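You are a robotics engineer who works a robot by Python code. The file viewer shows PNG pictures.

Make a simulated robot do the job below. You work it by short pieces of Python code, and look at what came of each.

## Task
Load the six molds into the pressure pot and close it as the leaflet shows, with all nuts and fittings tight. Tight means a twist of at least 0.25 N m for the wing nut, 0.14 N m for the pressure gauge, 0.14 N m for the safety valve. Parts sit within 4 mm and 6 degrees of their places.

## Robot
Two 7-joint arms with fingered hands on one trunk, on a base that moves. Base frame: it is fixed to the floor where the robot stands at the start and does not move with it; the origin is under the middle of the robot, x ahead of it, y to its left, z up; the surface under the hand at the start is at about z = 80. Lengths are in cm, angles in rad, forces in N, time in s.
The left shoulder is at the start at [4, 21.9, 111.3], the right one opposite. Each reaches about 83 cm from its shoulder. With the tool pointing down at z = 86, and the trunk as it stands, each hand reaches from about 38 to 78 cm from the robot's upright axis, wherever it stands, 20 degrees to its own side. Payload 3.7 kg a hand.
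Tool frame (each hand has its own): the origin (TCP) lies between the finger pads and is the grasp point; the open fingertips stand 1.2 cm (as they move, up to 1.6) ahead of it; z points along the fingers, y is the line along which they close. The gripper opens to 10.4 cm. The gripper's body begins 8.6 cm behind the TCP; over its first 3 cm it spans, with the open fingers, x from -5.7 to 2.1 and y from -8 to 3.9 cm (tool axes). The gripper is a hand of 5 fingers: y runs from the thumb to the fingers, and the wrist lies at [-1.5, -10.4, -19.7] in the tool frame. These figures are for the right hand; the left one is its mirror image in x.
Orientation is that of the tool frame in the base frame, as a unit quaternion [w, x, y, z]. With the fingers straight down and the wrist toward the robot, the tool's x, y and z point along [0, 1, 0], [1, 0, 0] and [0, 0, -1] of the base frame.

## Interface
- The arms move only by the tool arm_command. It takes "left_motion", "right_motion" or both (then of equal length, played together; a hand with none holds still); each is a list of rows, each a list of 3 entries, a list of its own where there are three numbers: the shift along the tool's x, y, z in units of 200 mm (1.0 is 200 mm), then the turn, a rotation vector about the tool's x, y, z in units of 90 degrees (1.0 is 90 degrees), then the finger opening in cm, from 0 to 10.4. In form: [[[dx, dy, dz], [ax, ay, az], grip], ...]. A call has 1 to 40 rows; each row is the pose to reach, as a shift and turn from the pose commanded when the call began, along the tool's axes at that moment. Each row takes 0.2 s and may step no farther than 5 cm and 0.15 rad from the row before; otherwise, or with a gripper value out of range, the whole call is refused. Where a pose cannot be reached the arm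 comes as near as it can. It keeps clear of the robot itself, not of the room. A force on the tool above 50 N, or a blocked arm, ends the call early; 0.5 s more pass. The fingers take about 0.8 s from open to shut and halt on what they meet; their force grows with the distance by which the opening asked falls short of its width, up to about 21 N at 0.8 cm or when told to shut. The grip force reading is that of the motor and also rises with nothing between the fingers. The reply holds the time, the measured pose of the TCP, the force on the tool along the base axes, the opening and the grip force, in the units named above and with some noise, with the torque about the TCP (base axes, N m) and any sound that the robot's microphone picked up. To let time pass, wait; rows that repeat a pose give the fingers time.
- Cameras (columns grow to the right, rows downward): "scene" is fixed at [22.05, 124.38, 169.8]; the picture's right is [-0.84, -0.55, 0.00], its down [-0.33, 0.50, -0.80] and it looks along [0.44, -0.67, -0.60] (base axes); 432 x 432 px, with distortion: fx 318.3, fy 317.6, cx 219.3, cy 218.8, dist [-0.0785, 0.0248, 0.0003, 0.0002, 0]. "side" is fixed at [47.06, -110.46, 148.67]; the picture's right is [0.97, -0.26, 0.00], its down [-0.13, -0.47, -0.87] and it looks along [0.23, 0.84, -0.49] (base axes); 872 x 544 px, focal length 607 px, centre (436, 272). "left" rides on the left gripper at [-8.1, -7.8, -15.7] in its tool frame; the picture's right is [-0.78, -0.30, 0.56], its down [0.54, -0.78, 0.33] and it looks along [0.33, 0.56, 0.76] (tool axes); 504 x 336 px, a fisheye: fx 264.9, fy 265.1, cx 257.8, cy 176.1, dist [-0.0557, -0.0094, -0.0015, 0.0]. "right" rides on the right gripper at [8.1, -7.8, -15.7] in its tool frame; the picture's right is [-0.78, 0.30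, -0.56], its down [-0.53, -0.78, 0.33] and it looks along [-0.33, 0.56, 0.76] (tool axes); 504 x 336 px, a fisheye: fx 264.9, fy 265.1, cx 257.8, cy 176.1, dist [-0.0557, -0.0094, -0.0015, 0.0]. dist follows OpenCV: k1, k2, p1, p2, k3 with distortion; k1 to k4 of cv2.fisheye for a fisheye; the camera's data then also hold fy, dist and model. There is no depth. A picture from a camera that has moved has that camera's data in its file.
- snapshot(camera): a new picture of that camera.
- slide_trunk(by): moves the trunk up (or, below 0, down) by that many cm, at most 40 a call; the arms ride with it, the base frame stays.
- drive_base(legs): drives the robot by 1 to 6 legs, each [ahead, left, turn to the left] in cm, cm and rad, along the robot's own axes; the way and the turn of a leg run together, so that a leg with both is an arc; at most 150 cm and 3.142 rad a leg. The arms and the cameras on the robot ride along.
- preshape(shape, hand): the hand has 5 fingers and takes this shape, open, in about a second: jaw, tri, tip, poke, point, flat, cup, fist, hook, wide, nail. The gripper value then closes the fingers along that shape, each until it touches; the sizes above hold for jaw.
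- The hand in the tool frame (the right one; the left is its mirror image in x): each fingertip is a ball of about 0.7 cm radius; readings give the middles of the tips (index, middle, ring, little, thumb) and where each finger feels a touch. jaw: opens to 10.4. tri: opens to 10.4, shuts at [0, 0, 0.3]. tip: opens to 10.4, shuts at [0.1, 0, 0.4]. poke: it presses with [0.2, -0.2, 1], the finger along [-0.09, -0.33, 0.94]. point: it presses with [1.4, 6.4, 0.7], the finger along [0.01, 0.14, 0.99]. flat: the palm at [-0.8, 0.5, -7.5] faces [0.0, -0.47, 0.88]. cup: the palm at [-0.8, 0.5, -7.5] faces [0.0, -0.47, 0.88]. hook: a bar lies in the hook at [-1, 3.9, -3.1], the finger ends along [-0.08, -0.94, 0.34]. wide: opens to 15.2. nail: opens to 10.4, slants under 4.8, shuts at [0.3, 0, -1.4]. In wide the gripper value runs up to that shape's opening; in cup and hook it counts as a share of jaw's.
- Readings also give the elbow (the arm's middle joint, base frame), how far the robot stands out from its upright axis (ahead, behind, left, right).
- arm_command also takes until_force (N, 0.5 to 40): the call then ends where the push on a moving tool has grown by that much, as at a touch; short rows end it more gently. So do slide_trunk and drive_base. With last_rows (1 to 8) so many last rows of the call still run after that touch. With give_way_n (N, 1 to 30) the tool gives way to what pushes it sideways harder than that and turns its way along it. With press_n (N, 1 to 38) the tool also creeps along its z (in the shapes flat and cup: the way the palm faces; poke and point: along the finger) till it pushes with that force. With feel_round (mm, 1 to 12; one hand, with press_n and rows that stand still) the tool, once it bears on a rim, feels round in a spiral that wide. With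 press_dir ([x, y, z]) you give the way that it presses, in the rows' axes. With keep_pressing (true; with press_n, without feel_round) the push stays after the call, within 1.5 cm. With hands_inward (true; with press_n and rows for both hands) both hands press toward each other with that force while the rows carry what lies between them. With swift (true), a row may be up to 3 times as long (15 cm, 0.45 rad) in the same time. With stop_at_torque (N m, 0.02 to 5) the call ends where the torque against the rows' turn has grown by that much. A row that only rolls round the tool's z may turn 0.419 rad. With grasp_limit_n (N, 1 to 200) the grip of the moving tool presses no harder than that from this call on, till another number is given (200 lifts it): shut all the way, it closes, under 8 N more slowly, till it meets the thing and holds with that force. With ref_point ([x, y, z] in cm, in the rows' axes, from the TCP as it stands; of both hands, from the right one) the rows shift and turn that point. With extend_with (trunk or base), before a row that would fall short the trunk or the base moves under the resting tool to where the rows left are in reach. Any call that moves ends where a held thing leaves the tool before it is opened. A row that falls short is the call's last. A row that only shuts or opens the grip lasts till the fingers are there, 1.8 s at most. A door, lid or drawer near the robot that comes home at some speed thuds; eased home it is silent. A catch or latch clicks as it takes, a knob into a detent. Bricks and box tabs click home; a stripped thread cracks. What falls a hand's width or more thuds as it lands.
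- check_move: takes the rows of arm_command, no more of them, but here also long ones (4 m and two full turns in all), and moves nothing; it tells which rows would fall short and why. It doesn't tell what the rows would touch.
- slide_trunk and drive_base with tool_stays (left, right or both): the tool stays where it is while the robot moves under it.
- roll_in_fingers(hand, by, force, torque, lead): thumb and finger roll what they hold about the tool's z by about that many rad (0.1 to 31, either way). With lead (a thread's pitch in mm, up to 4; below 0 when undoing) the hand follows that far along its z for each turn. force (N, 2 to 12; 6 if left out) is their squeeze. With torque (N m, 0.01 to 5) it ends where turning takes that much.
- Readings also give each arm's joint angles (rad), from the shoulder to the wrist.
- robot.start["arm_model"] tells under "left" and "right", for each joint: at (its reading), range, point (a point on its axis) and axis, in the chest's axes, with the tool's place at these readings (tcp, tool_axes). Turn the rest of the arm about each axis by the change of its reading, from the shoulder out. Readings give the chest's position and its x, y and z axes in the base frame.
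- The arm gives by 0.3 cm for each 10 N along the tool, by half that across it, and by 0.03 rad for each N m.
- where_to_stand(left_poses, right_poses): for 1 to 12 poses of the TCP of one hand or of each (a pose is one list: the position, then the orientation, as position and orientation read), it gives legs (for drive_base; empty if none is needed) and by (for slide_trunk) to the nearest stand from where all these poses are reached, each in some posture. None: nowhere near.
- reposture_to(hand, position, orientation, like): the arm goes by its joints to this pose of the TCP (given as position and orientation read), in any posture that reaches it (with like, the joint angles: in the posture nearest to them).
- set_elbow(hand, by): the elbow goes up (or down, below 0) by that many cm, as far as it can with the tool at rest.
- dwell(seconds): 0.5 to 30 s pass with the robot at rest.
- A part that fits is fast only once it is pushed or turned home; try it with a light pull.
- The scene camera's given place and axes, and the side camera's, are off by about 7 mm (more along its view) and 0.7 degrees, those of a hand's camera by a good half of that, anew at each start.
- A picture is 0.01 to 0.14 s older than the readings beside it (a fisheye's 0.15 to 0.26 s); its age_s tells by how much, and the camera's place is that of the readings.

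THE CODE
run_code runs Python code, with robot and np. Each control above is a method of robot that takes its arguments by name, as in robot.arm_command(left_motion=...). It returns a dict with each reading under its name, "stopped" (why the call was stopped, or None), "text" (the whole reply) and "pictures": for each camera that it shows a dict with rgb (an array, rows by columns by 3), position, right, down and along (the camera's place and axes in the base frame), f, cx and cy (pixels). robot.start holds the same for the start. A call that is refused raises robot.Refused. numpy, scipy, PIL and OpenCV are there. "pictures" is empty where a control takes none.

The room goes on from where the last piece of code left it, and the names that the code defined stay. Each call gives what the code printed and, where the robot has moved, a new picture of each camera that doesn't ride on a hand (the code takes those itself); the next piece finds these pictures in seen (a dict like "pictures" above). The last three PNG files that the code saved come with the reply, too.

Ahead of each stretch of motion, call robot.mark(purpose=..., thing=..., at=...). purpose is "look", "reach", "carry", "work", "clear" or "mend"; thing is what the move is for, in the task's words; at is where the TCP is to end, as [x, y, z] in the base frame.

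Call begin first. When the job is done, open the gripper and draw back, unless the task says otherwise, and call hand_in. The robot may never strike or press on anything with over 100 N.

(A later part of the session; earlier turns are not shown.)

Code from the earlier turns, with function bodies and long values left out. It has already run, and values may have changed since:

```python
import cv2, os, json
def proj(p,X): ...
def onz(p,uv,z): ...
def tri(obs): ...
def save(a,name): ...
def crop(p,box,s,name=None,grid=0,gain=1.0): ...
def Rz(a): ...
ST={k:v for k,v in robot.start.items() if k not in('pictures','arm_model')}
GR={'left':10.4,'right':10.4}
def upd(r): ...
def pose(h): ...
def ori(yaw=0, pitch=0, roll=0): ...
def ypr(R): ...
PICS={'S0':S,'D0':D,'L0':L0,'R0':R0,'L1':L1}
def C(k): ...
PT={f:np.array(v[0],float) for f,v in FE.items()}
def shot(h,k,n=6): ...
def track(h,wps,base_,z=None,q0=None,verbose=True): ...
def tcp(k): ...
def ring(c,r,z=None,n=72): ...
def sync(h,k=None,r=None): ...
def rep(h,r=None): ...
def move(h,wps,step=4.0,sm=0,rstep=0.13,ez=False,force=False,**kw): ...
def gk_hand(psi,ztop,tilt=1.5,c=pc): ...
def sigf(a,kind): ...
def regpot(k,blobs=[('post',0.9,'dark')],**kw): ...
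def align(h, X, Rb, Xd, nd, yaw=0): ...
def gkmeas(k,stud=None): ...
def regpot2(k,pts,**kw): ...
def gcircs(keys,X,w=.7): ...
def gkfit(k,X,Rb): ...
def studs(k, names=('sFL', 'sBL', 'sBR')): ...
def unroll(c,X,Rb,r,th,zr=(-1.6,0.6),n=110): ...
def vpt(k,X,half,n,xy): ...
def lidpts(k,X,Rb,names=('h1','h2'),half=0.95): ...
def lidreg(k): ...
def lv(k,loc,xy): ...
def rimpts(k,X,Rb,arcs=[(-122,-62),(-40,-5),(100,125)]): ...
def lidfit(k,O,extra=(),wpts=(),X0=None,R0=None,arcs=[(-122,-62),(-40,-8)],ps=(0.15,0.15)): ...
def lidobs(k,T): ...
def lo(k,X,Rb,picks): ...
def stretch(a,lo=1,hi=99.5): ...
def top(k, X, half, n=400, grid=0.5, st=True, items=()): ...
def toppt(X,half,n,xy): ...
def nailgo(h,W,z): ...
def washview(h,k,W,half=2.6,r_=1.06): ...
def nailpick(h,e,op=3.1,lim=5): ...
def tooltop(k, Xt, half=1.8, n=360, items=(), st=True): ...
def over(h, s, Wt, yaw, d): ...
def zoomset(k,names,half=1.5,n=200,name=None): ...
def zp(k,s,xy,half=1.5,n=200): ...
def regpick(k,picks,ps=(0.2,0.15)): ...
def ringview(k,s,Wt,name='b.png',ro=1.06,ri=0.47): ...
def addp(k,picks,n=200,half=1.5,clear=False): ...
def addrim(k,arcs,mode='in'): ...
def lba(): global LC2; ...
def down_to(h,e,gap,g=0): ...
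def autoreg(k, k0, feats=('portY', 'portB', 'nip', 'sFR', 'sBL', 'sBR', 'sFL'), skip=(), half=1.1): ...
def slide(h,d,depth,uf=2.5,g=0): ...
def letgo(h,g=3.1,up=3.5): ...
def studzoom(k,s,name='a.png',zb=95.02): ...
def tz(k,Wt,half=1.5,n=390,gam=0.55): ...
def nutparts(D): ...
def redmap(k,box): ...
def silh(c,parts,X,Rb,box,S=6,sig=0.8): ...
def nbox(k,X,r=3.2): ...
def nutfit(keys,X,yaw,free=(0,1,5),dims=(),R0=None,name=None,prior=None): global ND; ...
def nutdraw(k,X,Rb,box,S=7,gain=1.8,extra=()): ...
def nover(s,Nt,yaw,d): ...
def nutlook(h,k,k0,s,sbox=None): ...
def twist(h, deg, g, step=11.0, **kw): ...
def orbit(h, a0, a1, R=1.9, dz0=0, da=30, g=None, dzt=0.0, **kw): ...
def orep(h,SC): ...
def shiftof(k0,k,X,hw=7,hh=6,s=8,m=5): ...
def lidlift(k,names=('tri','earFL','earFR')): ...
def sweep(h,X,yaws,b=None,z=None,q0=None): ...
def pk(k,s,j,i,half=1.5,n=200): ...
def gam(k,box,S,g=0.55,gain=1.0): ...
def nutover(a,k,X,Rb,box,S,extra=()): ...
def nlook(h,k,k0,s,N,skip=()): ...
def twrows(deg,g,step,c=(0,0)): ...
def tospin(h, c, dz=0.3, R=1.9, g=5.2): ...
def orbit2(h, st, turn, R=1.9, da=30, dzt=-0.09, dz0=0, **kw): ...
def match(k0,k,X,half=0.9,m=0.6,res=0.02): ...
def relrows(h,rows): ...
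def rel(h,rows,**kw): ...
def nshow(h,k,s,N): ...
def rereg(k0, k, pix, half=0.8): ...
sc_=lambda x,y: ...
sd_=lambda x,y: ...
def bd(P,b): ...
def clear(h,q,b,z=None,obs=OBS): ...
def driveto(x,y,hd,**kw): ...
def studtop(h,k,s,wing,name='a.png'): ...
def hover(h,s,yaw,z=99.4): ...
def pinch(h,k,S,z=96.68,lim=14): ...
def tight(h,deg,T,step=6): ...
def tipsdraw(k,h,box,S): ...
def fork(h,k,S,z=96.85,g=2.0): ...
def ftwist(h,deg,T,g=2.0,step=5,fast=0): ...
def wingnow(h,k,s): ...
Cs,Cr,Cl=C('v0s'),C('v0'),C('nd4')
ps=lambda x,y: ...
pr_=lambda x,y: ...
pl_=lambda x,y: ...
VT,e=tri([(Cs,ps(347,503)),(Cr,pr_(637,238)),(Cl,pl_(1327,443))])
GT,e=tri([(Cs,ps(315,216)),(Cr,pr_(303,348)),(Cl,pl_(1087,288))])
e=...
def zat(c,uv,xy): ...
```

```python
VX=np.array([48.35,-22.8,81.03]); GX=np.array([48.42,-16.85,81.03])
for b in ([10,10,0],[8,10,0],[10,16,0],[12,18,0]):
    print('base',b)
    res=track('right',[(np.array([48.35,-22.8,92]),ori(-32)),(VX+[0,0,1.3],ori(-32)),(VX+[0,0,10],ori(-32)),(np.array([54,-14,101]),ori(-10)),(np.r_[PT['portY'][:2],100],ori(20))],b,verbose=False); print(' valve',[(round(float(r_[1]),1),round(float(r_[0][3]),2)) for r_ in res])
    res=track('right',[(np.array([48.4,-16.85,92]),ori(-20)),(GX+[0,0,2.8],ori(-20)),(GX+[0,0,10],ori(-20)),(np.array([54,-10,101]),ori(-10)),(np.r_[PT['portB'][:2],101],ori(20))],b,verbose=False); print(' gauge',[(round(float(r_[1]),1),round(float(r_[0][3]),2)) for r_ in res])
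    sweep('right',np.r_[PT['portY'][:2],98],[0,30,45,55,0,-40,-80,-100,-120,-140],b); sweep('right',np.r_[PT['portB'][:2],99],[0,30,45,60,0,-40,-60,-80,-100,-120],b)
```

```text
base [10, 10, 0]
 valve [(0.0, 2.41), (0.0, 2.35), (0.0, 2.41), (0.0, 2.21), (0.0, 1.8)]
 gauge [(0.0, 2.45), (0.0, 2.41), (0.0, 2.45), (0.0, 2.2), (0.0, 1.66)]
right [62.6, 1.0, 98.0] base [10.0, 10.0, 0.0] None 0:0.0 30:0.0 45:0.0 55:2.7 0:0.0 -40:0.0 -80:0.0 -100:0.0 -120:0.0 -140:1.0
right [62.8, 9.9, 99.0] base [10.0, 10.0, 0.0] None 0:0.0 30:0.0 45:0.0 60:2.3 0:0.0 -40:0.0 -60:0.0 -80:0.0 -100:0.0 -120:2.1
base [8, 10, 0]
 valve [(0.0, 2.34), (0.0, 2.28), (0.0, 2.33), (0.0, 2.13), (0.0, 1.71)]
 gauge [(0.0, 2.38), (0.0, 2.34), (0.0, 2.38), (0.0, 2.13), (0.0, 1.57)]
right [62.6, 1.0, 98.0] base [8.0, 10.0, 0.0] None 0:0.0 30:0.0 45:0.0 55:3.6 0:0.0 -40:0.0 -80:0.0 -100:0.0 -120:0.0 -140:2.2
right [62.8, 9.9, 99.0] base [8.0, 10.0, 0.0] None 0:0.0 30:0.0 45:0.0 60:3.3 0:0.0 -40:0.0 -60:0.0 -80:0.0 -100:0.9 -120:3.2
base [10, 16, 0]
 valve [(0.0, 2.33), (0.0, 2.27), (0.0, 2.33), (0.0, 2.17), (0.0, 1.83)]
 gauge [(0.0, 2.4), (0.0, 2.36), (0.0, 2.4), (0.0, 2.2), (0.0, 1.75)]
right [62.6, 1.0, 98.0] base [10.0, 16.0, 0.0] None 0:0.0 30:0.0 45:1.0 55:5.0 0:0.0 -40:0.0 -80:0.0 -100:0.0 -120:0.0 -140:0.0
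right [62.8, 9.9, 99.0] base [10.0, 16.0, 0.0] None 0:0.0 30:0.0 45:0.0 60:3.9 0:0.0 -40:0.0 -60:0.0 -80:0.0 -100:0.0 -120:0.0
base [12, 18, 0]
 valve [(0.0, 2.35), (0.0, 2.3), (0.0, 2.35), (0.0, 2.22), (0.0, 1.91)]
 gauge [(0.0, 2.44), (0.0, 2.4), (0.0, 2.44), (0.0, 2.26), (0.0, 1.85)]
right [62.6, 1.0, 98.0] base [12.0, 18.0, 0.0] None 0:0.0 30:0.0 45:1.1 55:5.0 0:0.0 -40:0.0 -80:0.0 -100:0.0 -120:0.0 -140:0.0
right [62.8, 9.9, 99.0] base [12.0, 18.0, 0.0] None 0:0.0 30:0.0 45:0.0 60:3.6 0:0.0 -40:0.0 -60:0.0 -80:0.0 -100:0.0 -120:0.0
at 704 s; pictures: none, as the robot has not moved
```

```python
R=ori(-32); t=np.array([48.35,-22.8,87.0])-R@np.r_[0.08,0,0]
robot.mark(purpose='reach',thing='safety valve',at=[48.35,-22.8,82.35])
r=driveto(10,16,0,tool_stays='right')
r=move('right',[(t+[0.5,0,3],R,4.0),(t,R,4.0,1.6)],sm=1,ez=True)
shot('right','v1',12); shot('side','v1s',12)
def hexdraw(k,X,yaw,box,S,Rb=None,g=0.75,gain=1.1,extra=()):
    # X: middle of the hexagon's lower face
    Rb=Rz(yaw) if Rb is None else Rb; a=gam(k,box,S,g,gain); c=C(k); b=np.array(box)
    def poly(P,col): cv2.polylines(a,[np.round((proj(c,X+P@Rb.T)-b[:2]+0.5)*S-0.5).astype(np.int32)],True,col,1)
    rg=lambda r_,z,n:np.c_[r_*np.cos(np.arange(n)*2*np.pi/n),r_*np.sin(np.arange(n)*2*np.pi/n),np.full(n,z)]
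    poly(rg(1.39,1.6,6),(0,255,255)); poly(rg(1.39,0,6),(0,160,255)); poly(rg(0.63,3.27,24),(255,0,255)); poly(rg(0.45,-1.0,16),(255,255,255))
    for P,col in extra:
        for q in (proj(c,np.array(P,float).reshape(-1,3))-b[:2]+0.5)*S-0.5: cv2.circle(a,tuple(np.round(q).astype(int).tolist()),1,col,-1)
    return a
u=proj(C('v1'),VX+[0,0,1.6]).astype(int); box=(u[0]-35,u[1]-35,u[0]+35,u[1]+35)
save(np.concatenate([hexdraw('v1',VX,-2,box,9),hexdraw('v1s',VX,-2,(295,345,330,380),18)],1),'a.png'); save(PICS['v1']['rgb'],'b.png'); print(box)
```

```text
base [9.97, 15.97, -0.004] chest [10.14, 16.0, 111.39]
left p [52.12, 40.16, 106.02] ypr [-35.0, -0.0, -0.1] F [0.0, 0.3, 0.3] T [0.0, 0.02, -0.01] w 4.07 gf 0.0 q [2.34, 1.23, -1.95, 2.06, 1.82, -1.14, 0.23]
right p [51.08, -22.8, 96.95] ypr [-44.9, -0.2, 0.2] F [0.0, 0.2, -0.1] T [-0.03, -0.02, -0.01] w 4.82 gf 0.0 q [2.32, 1.35, -2.19, 2.22, -2.02, 1.59, -1.55]
right p [48.29, -22.92, 86.92] ypr [-32.1, 0.2, -0.2] F [-0.2, -0.4, 0.0] T [0.01, -0.03, -0.04] w 4.09 gf 0.1 q [2.11, 1.54, -2.31, 2.33, -2.35, 1.32, -1.66]
(np.int64(194), np.int64(194), np.int64(264), np.int64(264))
at 708 s; pictures: scene, side, a.png, b.png
```

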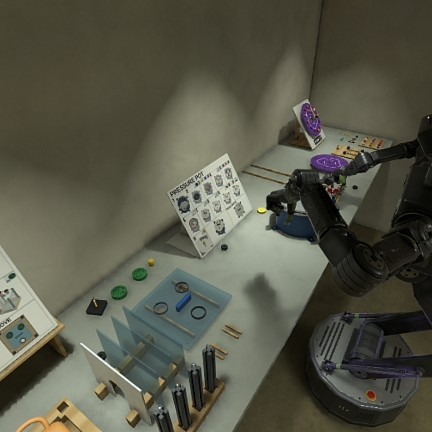

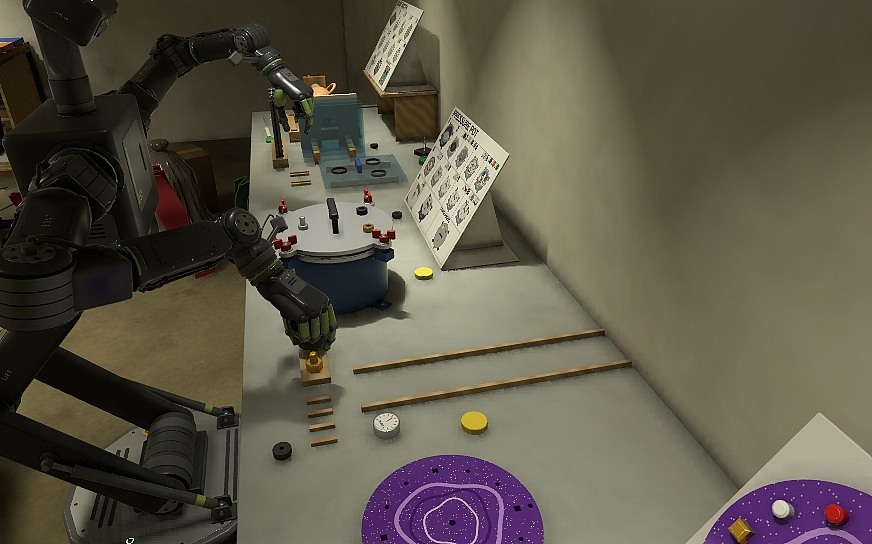

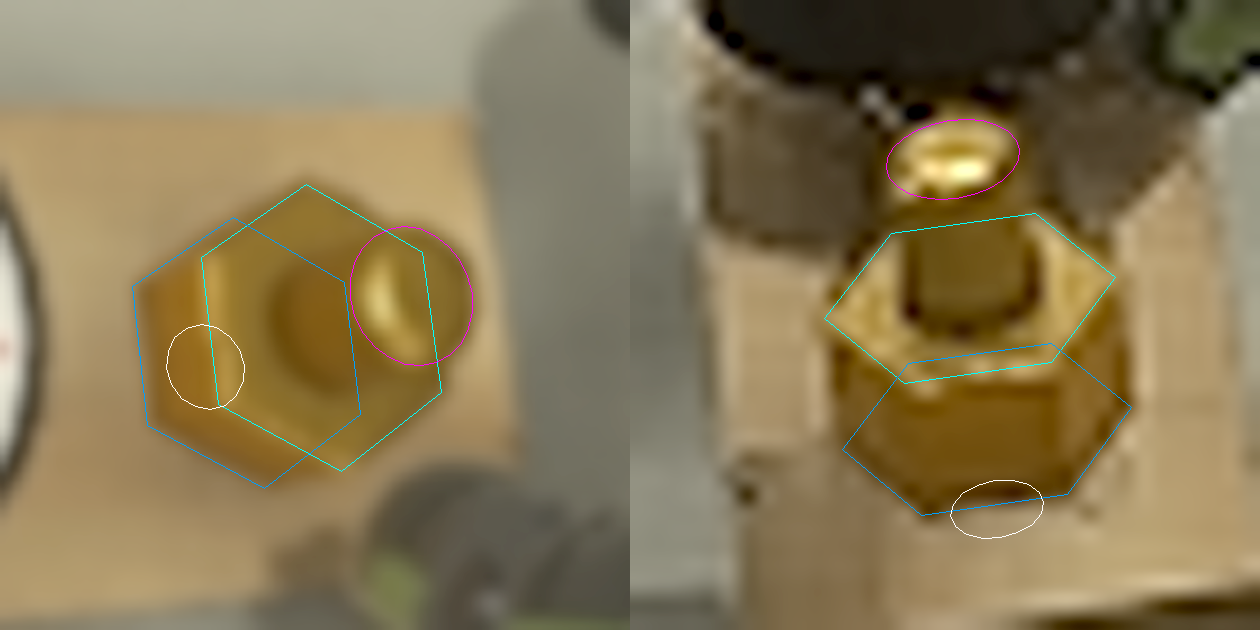

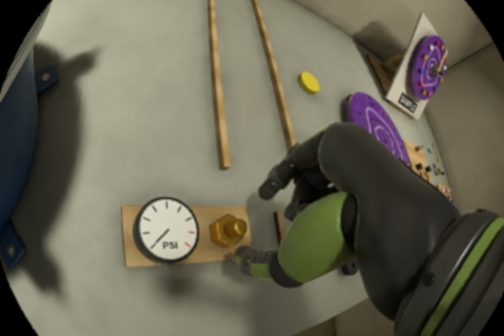

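```python
pt,Rt=tcp('v1'); V1=VX+[0,0.04,0]; e=V1-(pt+Rt@[0.08,0.0,0]); e[2]=0; D=(pt[2]+pose('right')[0][2])/2-82.4; print(e.round(2),D)
rows=[([e[0]*.8,e[1]*.8,-1.2],0,4.0),([e[0],e[1],-2.3],0,4.0)]+[([e[0],e[1],-d],0,4.0) for d in (D-1.5,D-0.9,D-0.45,D-0.15,D,D)]
r=rel('right',rows,until_force=3)
shot('right','v2',8)
r=rel('right',[([0,0,0],0,1.2)]*2,grasp_limit_n=10); print(ST['right_fingertips'])
shot('right','v3',10); shot('side','v3s',10)
box=(200,180,290,260)
save(np.concatenate([hexdraw('v2',V1,-2,box,7),hexdraw('v3',V1,-2,box,7)],1),'a.png')
for k in ('v2','v3'): pt,Rt=tcp(k); print((Rt.T@(V1-pt)).round(2))
```

```text
[-0.02  0.08  0.  ] 4.481964269693307
right p [48.34, -22.83, 82.58] ypr [-32.2, 0.1, -0.2] F [0.1, 0.7, -0.3] T [0.01, 0.01, 0.01] w 4.09 gf 0.1 q [2.0, 1.5, -2.36, 2.3, -2.47, 1.23, -1.55]
right p [48.33, -22.84, 82.56] ypr [-32.2, 0.0, -0.2] F [0.4, 0.0, 0.3] T [-0.03, -0.03, 0.01] w 2.68 gf 10.1 q [2.0, 1.5, -2.36, 2.3, -2.48, 1.23, -1.54]
      {'right_mean force': [0.02, -0.06, 0.07], 'right_touch': [[0.04, 1.5, 0.36], None, None, None, [0.03, -1.25, 0.28]]}
[[0.03, 2.0, 0.41], [-0.89, -0.3, -5.44], [-2.51, -0.73, -6.12], [-3.58, -0.8, -6.78], [0.0, -1.9, 0.3]]
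[ 0.01 -0.11  1.5 ]
[ 0.02 -0.11  1.48]
at 712 s; pictures: scene, side, a.png
```

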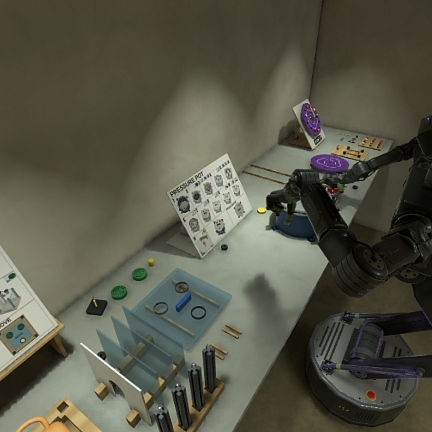

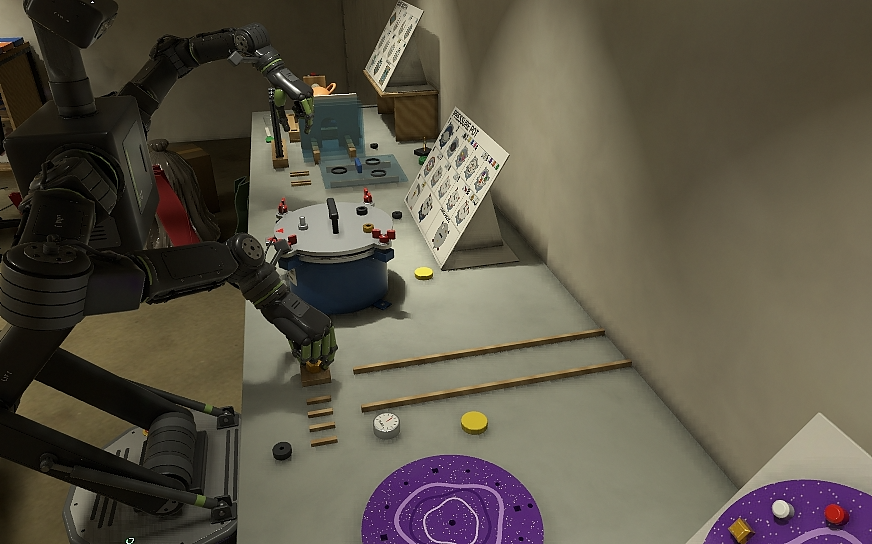

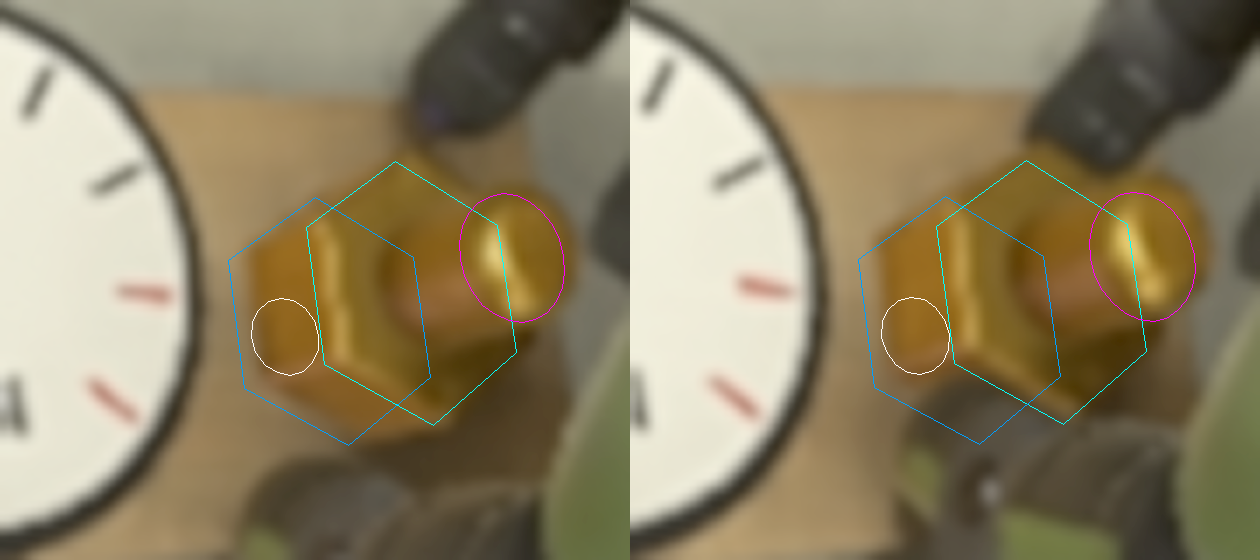

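```python
VT_=np.array([0.02,0.08,1.38])
R=ori(25); t=np.r_[PT['portY'][:2]+[0.08,0],96.25+1.1+1.5]-R@VT_
robot.mark(purpose='carry',thing='safety valve',at=t.tolist())
r=rel('right',[([0,0,z],0,1.2) for z in (0.3,0.7,1.2,1.8,2.5)],until_force=6)
assert not r['stopped']
p,R0=pose('right')
r=move('right',[(p+[0,0,6],None,None),([53,-19,100],ori(-18),None),([60,-5,104],ori(15),None),(t+[0,-0.5,1.8],R,None),(t,R,None,1.2)],sm=1,ez=True)
shot('right','v4',12); shot('side','v4s',16)
save(PICS['v4']['rgb'],'c.png')
pt,Rt=tcp('v4'); B=pt+Rt@VT_; print(B,ST['right_fingertips'])
ex=[(ring(PT['portY']+[0.08,0,0],0.5,n=16),(0,255,0)),(ring(PT['portY']+[0.08,0,0],1.1,n=24),(0,255,0))]
u=proj(C('v4s'),PT['portY']).astype(int); bs=(u[0]-20,u[1]-32,u[0]+20,u[1]+8)
save(np.concatenate([hexdraw('v4',B,25+30,(200,180,290,260),7,extra=ex),hexdraw('v4s',B,55,bs,14,extra=ex),gam('v4s',bs,14,0.75,1.1)],1),'a.png')
zoomset('v4',['nip','sFL','sBL','portB','portY','sBR','sFR'],name='b.png')
```

```text
right p [48.35, -22.91, 85.03] ypr [-32.2, 0.1, -0.2] F [0.4, 0.5, -0.2] T [0.01, -0.01, 0.0] w 2.49 gf 10.0 q [2.04, 1.53, -2.3, 2.32, -2.4, 1.28, -1.61]
      {'right_touch': [[0.0, 1.47, 0.37], None, None, None, [0.05, -1.3, 0.34]]}
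right p [62.53, 0.9, 100.3] ypr [25.3, 0.1, 0.2] F [0.1, 0.5, 0.1] T [-0.03, -0.01, -0.03] w 2.52 gf 9.9 q [2.03, 0.82, -1.87, 1.82, -1.62, 0.98, -2.51]
      {'right_touch': [[0.07, 1.57, 0.43], None, None, None, [0.08, -1.24, 0.38]]}
[62.55375091  0.94334621 98.90476968] [[0.03, 2.0, 0.41], [-0.91, -0.23, -5.8], [-2.61, -0.43, -6.61], [-3.65, -0.47, -7.02], [0.03, -1.82, 0.28]]
at 717 s; pictures: scene, side, c.png, a.png, b.png
```

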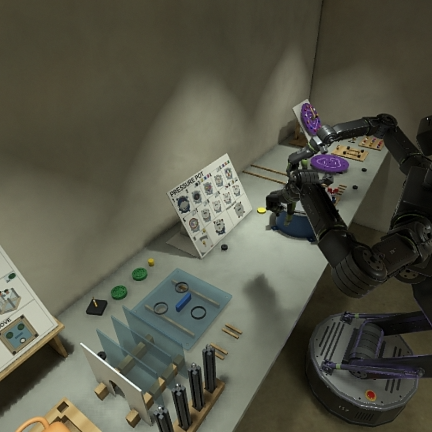

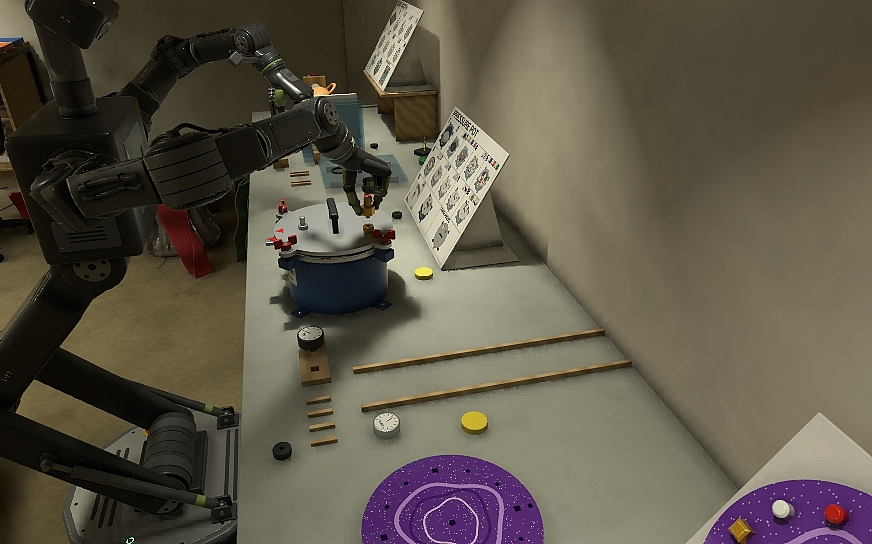

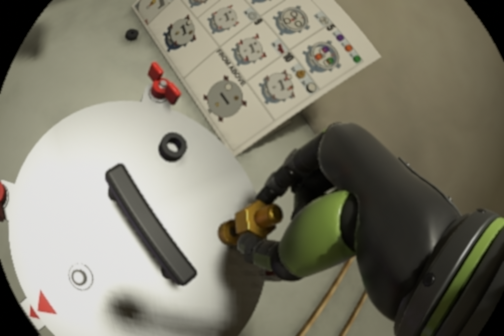

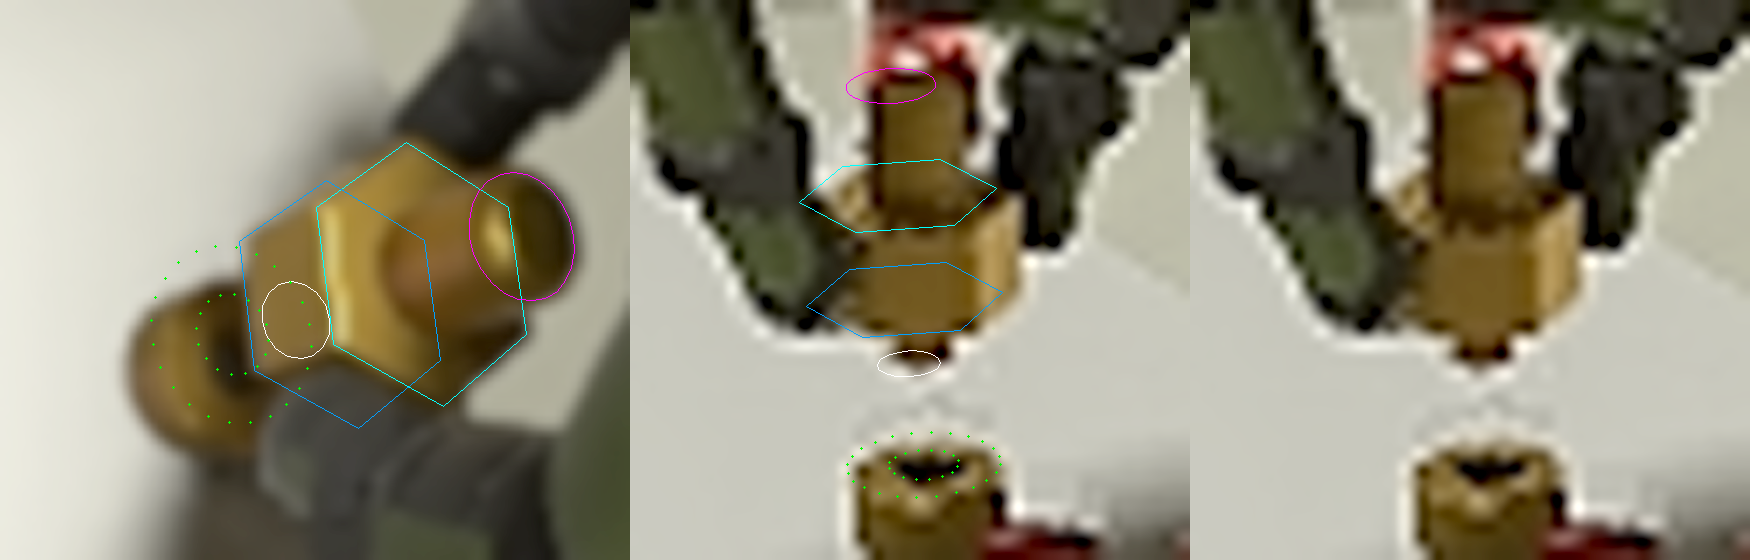

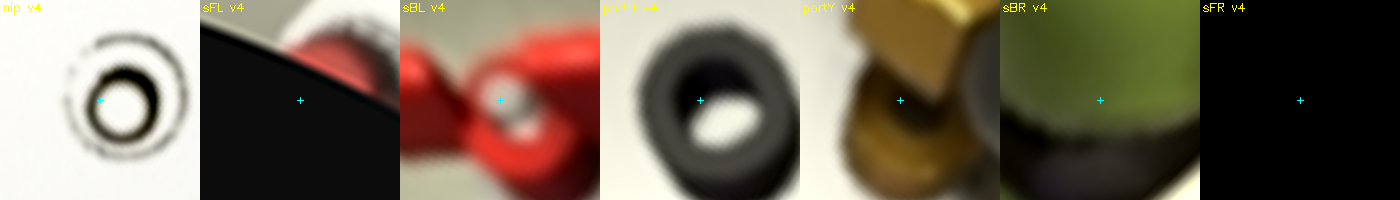

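```python
e=np.array([-0.05,-0.32,0])
rows=[([e[0]*.7,e[1]*.7,-0.5],0,1.2),([e[0],e[1],-1.0],0,1.2)]+[([e[0],e[1],-d],0,1.2) for d in (1.25,1.45,1.62,1.8,1.95,2.1,2.25,2.4,2.55,2.7,2.7)]
r=rel('right',rows,until_force=2.5)
VT_=np.array([0.02,0.12,1.38])
def vshow(k):
    shot('right',k,10); shot('side',k+'s',14); pt,Rt=tcp(k); B=pt+Rt@VT_; print('hex bottom',B.round(2)); yw=ypr(Rt)[0]+30
    u=proj(C(k+'s'),PT['portY']).astype(int); bs=(u[0]-20,u[1]-28,u[0]+20,u[1]+12)
    save(np.concatenate([hexdraw(k,B,yw,(200,180,290,260),7),hexdraw(k+'s',B,yw,bs,14,extra=ex),gam(k+'s',bs,14,0.75,1.1)],1),'a.png')
vshow('v5')
```

```text
right p [62.53, 0.7, 98.68] ypr [25.4, 0.1, 0.2] F [1.4, 0.9, -0.4] T [0.03, 0.02, 0.01] w 2.2 gf 9.6 q [2.0, 0.83, -1.88, 1.84, -1.66, 0.96, -2.49]
     stopped in row 8 (right hand): the force on the tool changed by as much as was asked; the commanded pose now lies on the row's line, as far along as the tool go {'right_touch': [[0.04, 1.57, 0.49], None, None, None, [-0.02, -1.34, 0.19]]}
hex bottom [62.65  0.79 97.36]
at 720 s; pictures: scene, side, a.png
```

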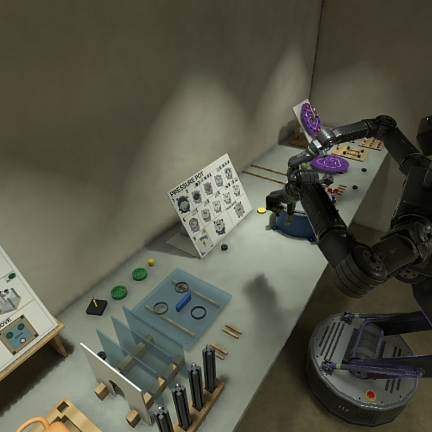

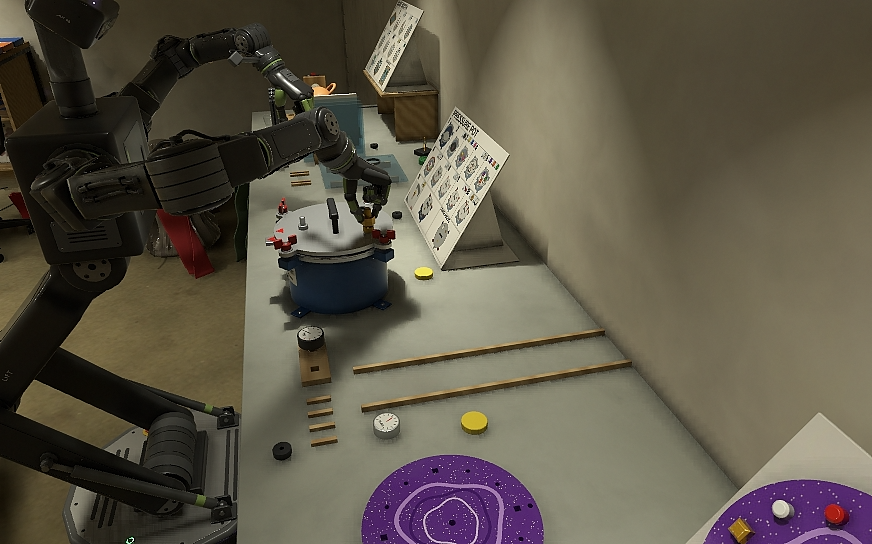

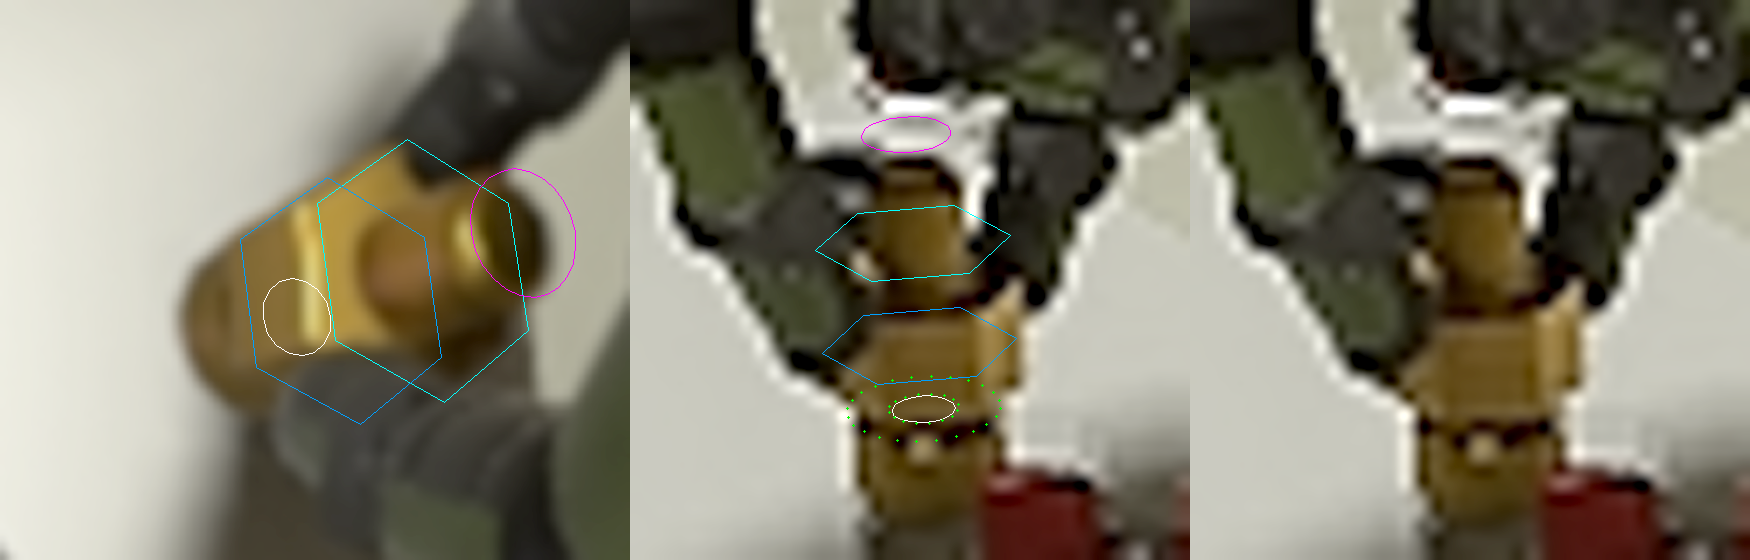

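```python
robot.mark(purpose='work',thing='safety valve',at=[62.65,0.75,99.8])
pt,Rt=pose('right'); d=Rt@np.array([-0.04,0.17,0])
r=rel('right',[([0,0,0.1],0,3.0),([d[0],d[1],0.8],0,3.0),([d[0],d[1],1.12],0,2.6),([d[0],d[1],1.12],0,2.0)])
VT_=np.array([0.06,0.03,1.38+0.55+1.12]); vshow('v6'); print(ST['right_fingertips'])
```

```text
right p [62.54, 0.67, 99.71] ypr [25.3, 0.1, 0.1] F [0.8, -0.7, -0.7] T [0.02, -0.01, -0.03] w 2.01 gf 0.1 q [2.01, 0.83, -1.87, 1.83, -1.64, 0.98, -2.51]
hex bottom [62.54  0.83 96.63]
[[-0.09, 1.64, 0.4], [-0.76, -0.39, -4.65], [-2.6, -0.74, -5.5], [-3.61, -0.8, -6.17], [-0.05, -1.57, 0.33]]
at 722 s; pictures: scene, side, a.png
```

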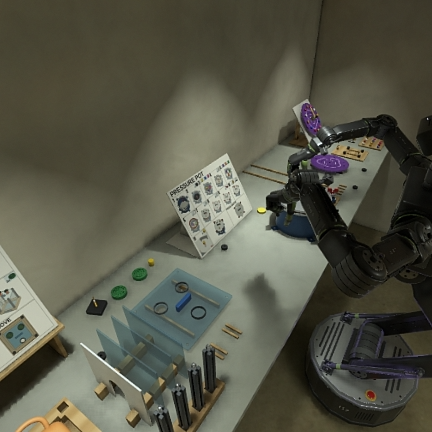

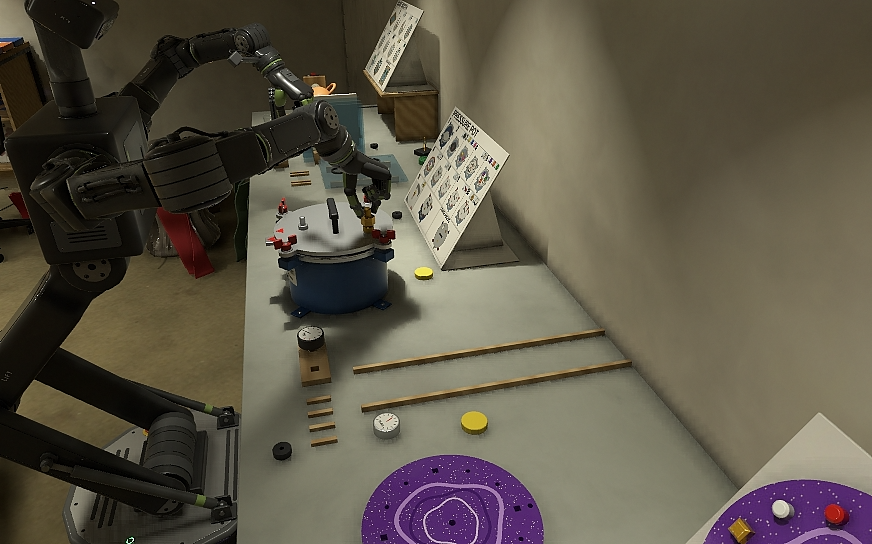

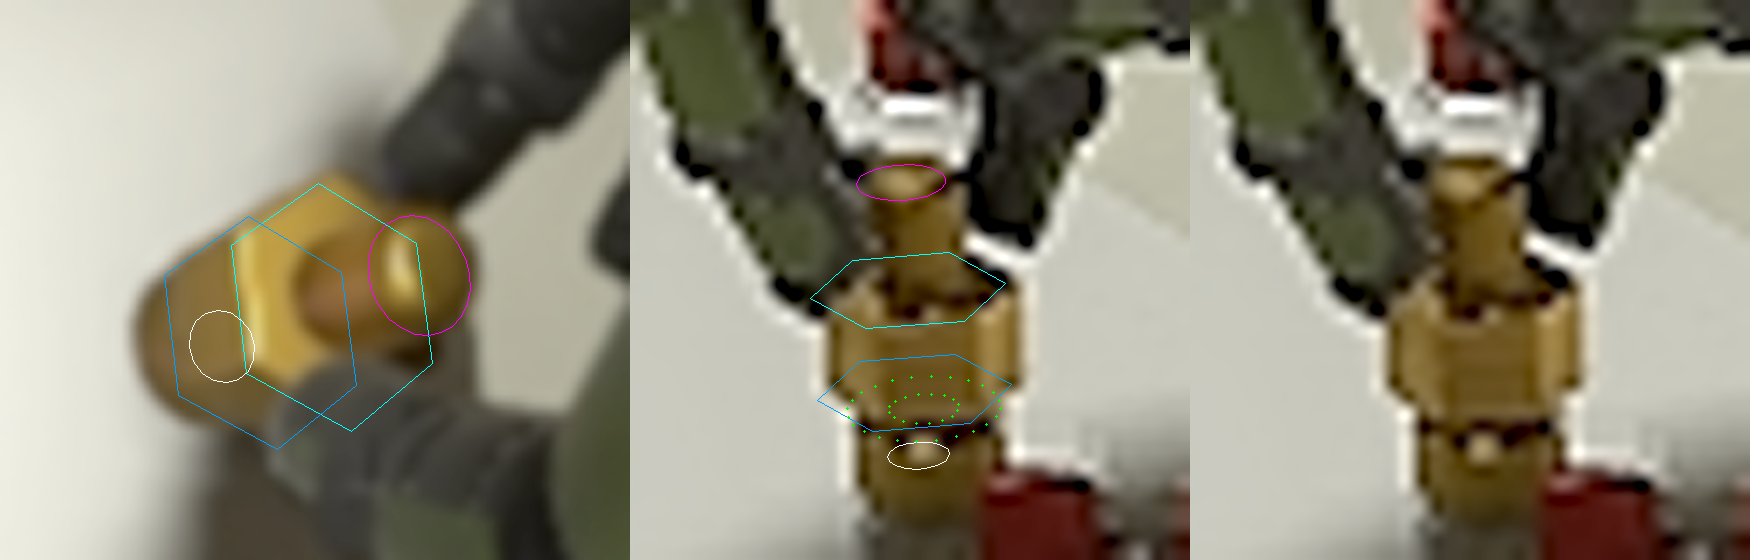

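```python
def roll(h,by,force,torque,lead):
    t0=ST['clock']; z0=pose(h)[0][2]
    r=upd(robot.roll_in_fingers(hand=h,by=by,force=force,torque=torque,lead=lead)); sync(h,r=r); GR[h]=ST[h+'_grip_width']; rep(h,r)
    print('took',round(ST['clock']-t0,1),'dz',round(pose(h)[0][2]-z0,2)); print([l for l in r['text'].split('\n') if not l.startswith(('left','right_','chest','robot x','stands','trunk','clock'))]); return r
r=roll('right',24,8,0.12,1.25)
vshow('v7')
```

```text
right p [62.27, 1.17, 99.35] ypr [-101.6, -0.4, -0.2] F [-0.8, -0.2, -0.3] T [-0.03, -0.03, -0.02] w 1.47 gf 0.0 q [2.2, 0.04, -2.42, 1.22, -1.01, 1.72, -0.62]
      {'right_mean force': [-0.33, -0.45, -0.06], 'right_touch': [[0.26, 0.99, 0.45], None, None, None, None], 'fingers rolled': 17.261, 'strokes': 24}
took 77.7 dz -0.35
['fingers rolled: 17.261', 'strokes: 24']
hex bottom [62.35  1.1  96.31]
at 799 s; pictures: scene, side, a.png
```

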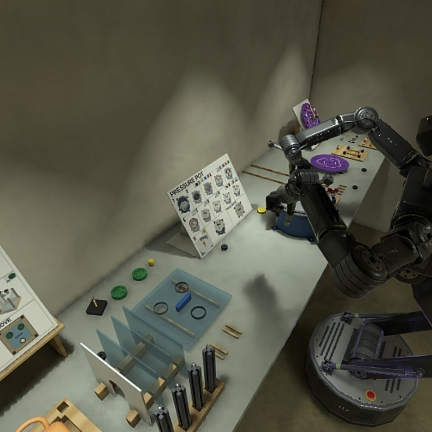

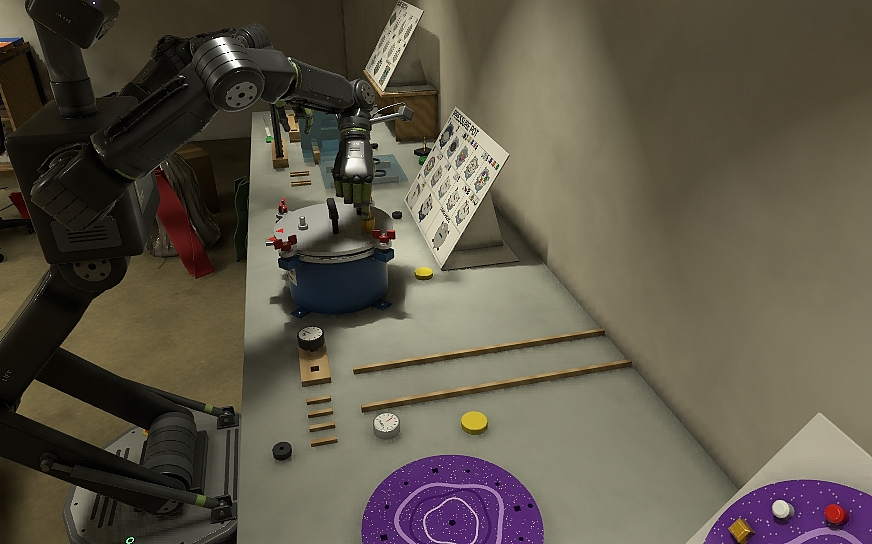

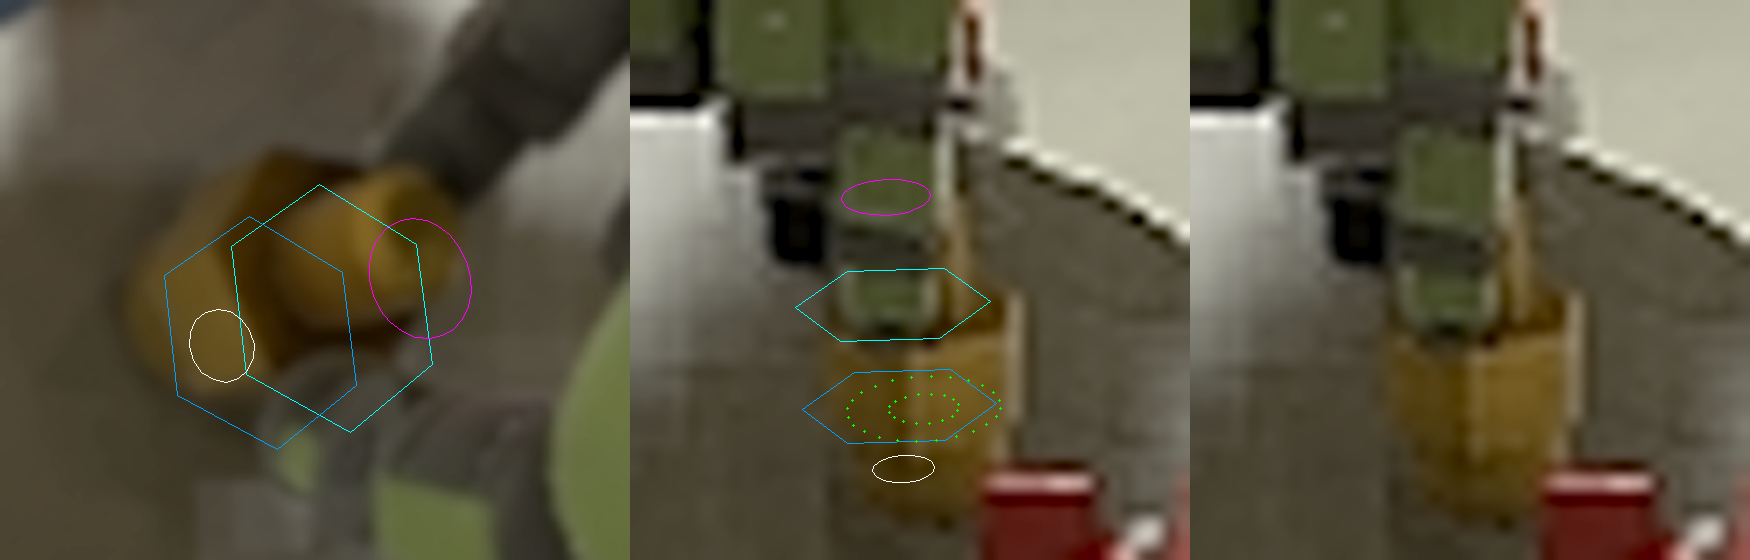

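```python
print(r['stopped']); print(r['text'][-900:])
k='v7'; pt,Rt=tcp(k); 
P_=onz(C(k),np.array([200+405/7-.5,180+228/7-.5]),96.27+3.27).ravel(); print('post top',P_.round(2),(Rt.T@(P_-pt)).round(2))
Xv=np.r_[P_[:2],96.27]
save(np.concatenate([hexdraw(k,Xv,a,(205,185,285,255),7,g=0.6,gain=1.5) for a in (10,22,34)],1),'a.png')
```

```text
None
 1.824, -1.147, 0.232]
left_elbow: [23.85, 66.69, 119.09]
right_position: [62.24, 1.22, 99.35]
right_orientation: [-0.004, 0.995, -0.101, -0.002]
right_contact_force: [-0.8, -0.2, -0.3]
right_mean force: [-0.33, -0.45, -0.06]
right_wrist_torque: [-0.03, -0.03, -0.02]
right_grip_width: 1.47
right_gripper_force: 0.0
right_shape: tip
right_fingertips: [[0.11, 1.66, 0.46], [-0.93, -0.42, -4.98], [-2.49, -0.46, -5.88], [-3.66, -0.61, -6.39], [-0.05, -1.57, 0.33]]
right_touch: [[0.26, 0.99, 0.45], -, -, -, -]
right_joint angles: [2.197, 0.035, -2.421, 1.222, -1.007, 1.721, -0.623]
right_elbow: [40.62, -5.66, 128.22]
trunk travel left (down, up): [-34.6, 12.5]
robot x, y, heading: [9.98, 15.95, -0.004]
stands out: [58.3, 37.6, 58.4, 28.9]
chest position: [10.31, 16.07, 110.93]
chest axes: [[1.0, -0.0015, -0.0018], [0.0015, 1.0, -0.0014], [0.0018, 0.0014, 1.0]]
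fingers rolled: 17.261
strokes: 24
post top [62.61  0.62 99.54] [ 0.39  0.43 -0.18]
at 799 s; pictures: a.png
```

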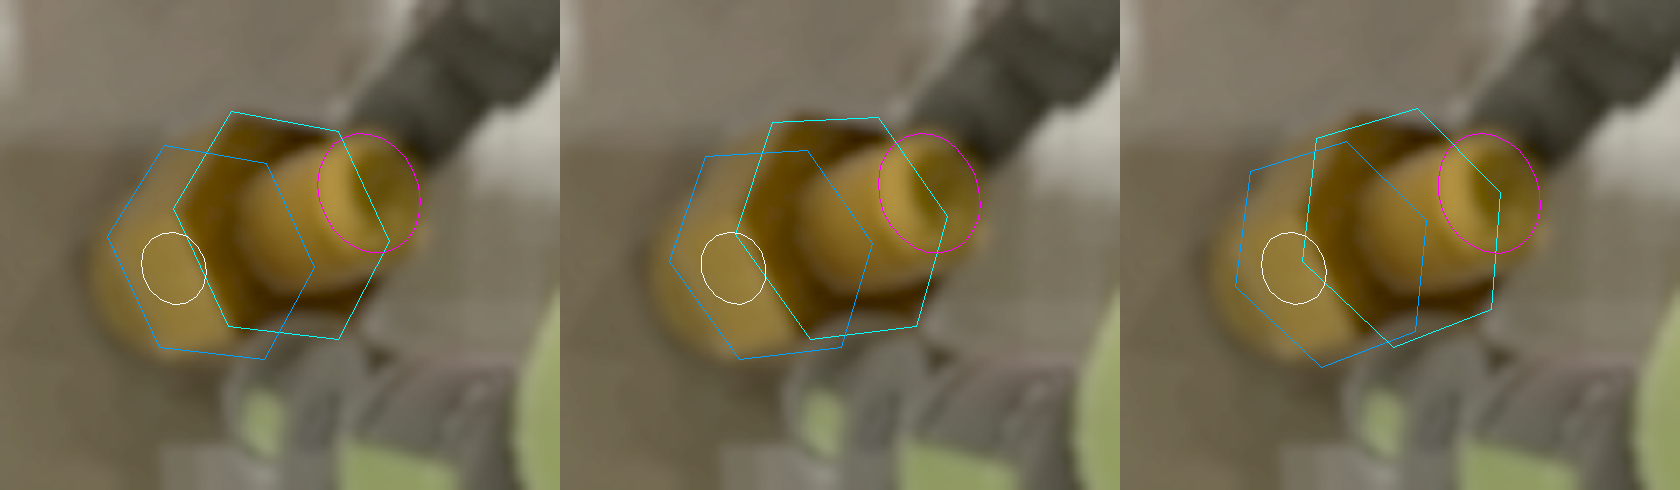

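```python
R=ori(-19); t=np.array([62.6,0.72,99.5])-R@[0.05,0.05,0]
p,R0=pose('right'); GR['right']=1.9
r=move('right',[((p+t)/2+[0,0,0.1],ori(-88),3.6),(t,R,4.0)],rstep=0.145,ez=True)
k='v8'; shot('right',k,12); shot('side','v8s',14); pt,Rt=tcp(k)
Xv=np.array([62.6,0.72,96.27]); u=proj(C('v8s'),PT['portY']).astype(int); bs=(u[0]-20,u[1]-26,u[0]+20,u[1]+9)
save(np.concatenate([hexdraw(k,Xv,11,(205,185,285,255),7,g=0.7,gain=1.2),hexdraw('v8s',Xv+[0.18,0.28,0],11,bs,14),gam('v8s',bs,14,0.75,1.1)],1),'a.png'); print(pt,(Rt.T@(Xv-pt)).round(2))
```

```text
right p [62.57, 0.76, 99.39] ypr [-19.1, -0.1, -0.1] F [-0.4, -0.2, -0.2] T [0.01, -0.01, 0.0] w 3.9 gf 0.1 q [2.21, 0.56, -2.12, 1.86, -1.76, 1.24, -1.53]
[62.59027118  0.78471983 99.44735164] [-0.06  0.04  3.18]
at 802 s; pictures: scene, side, a.png
```

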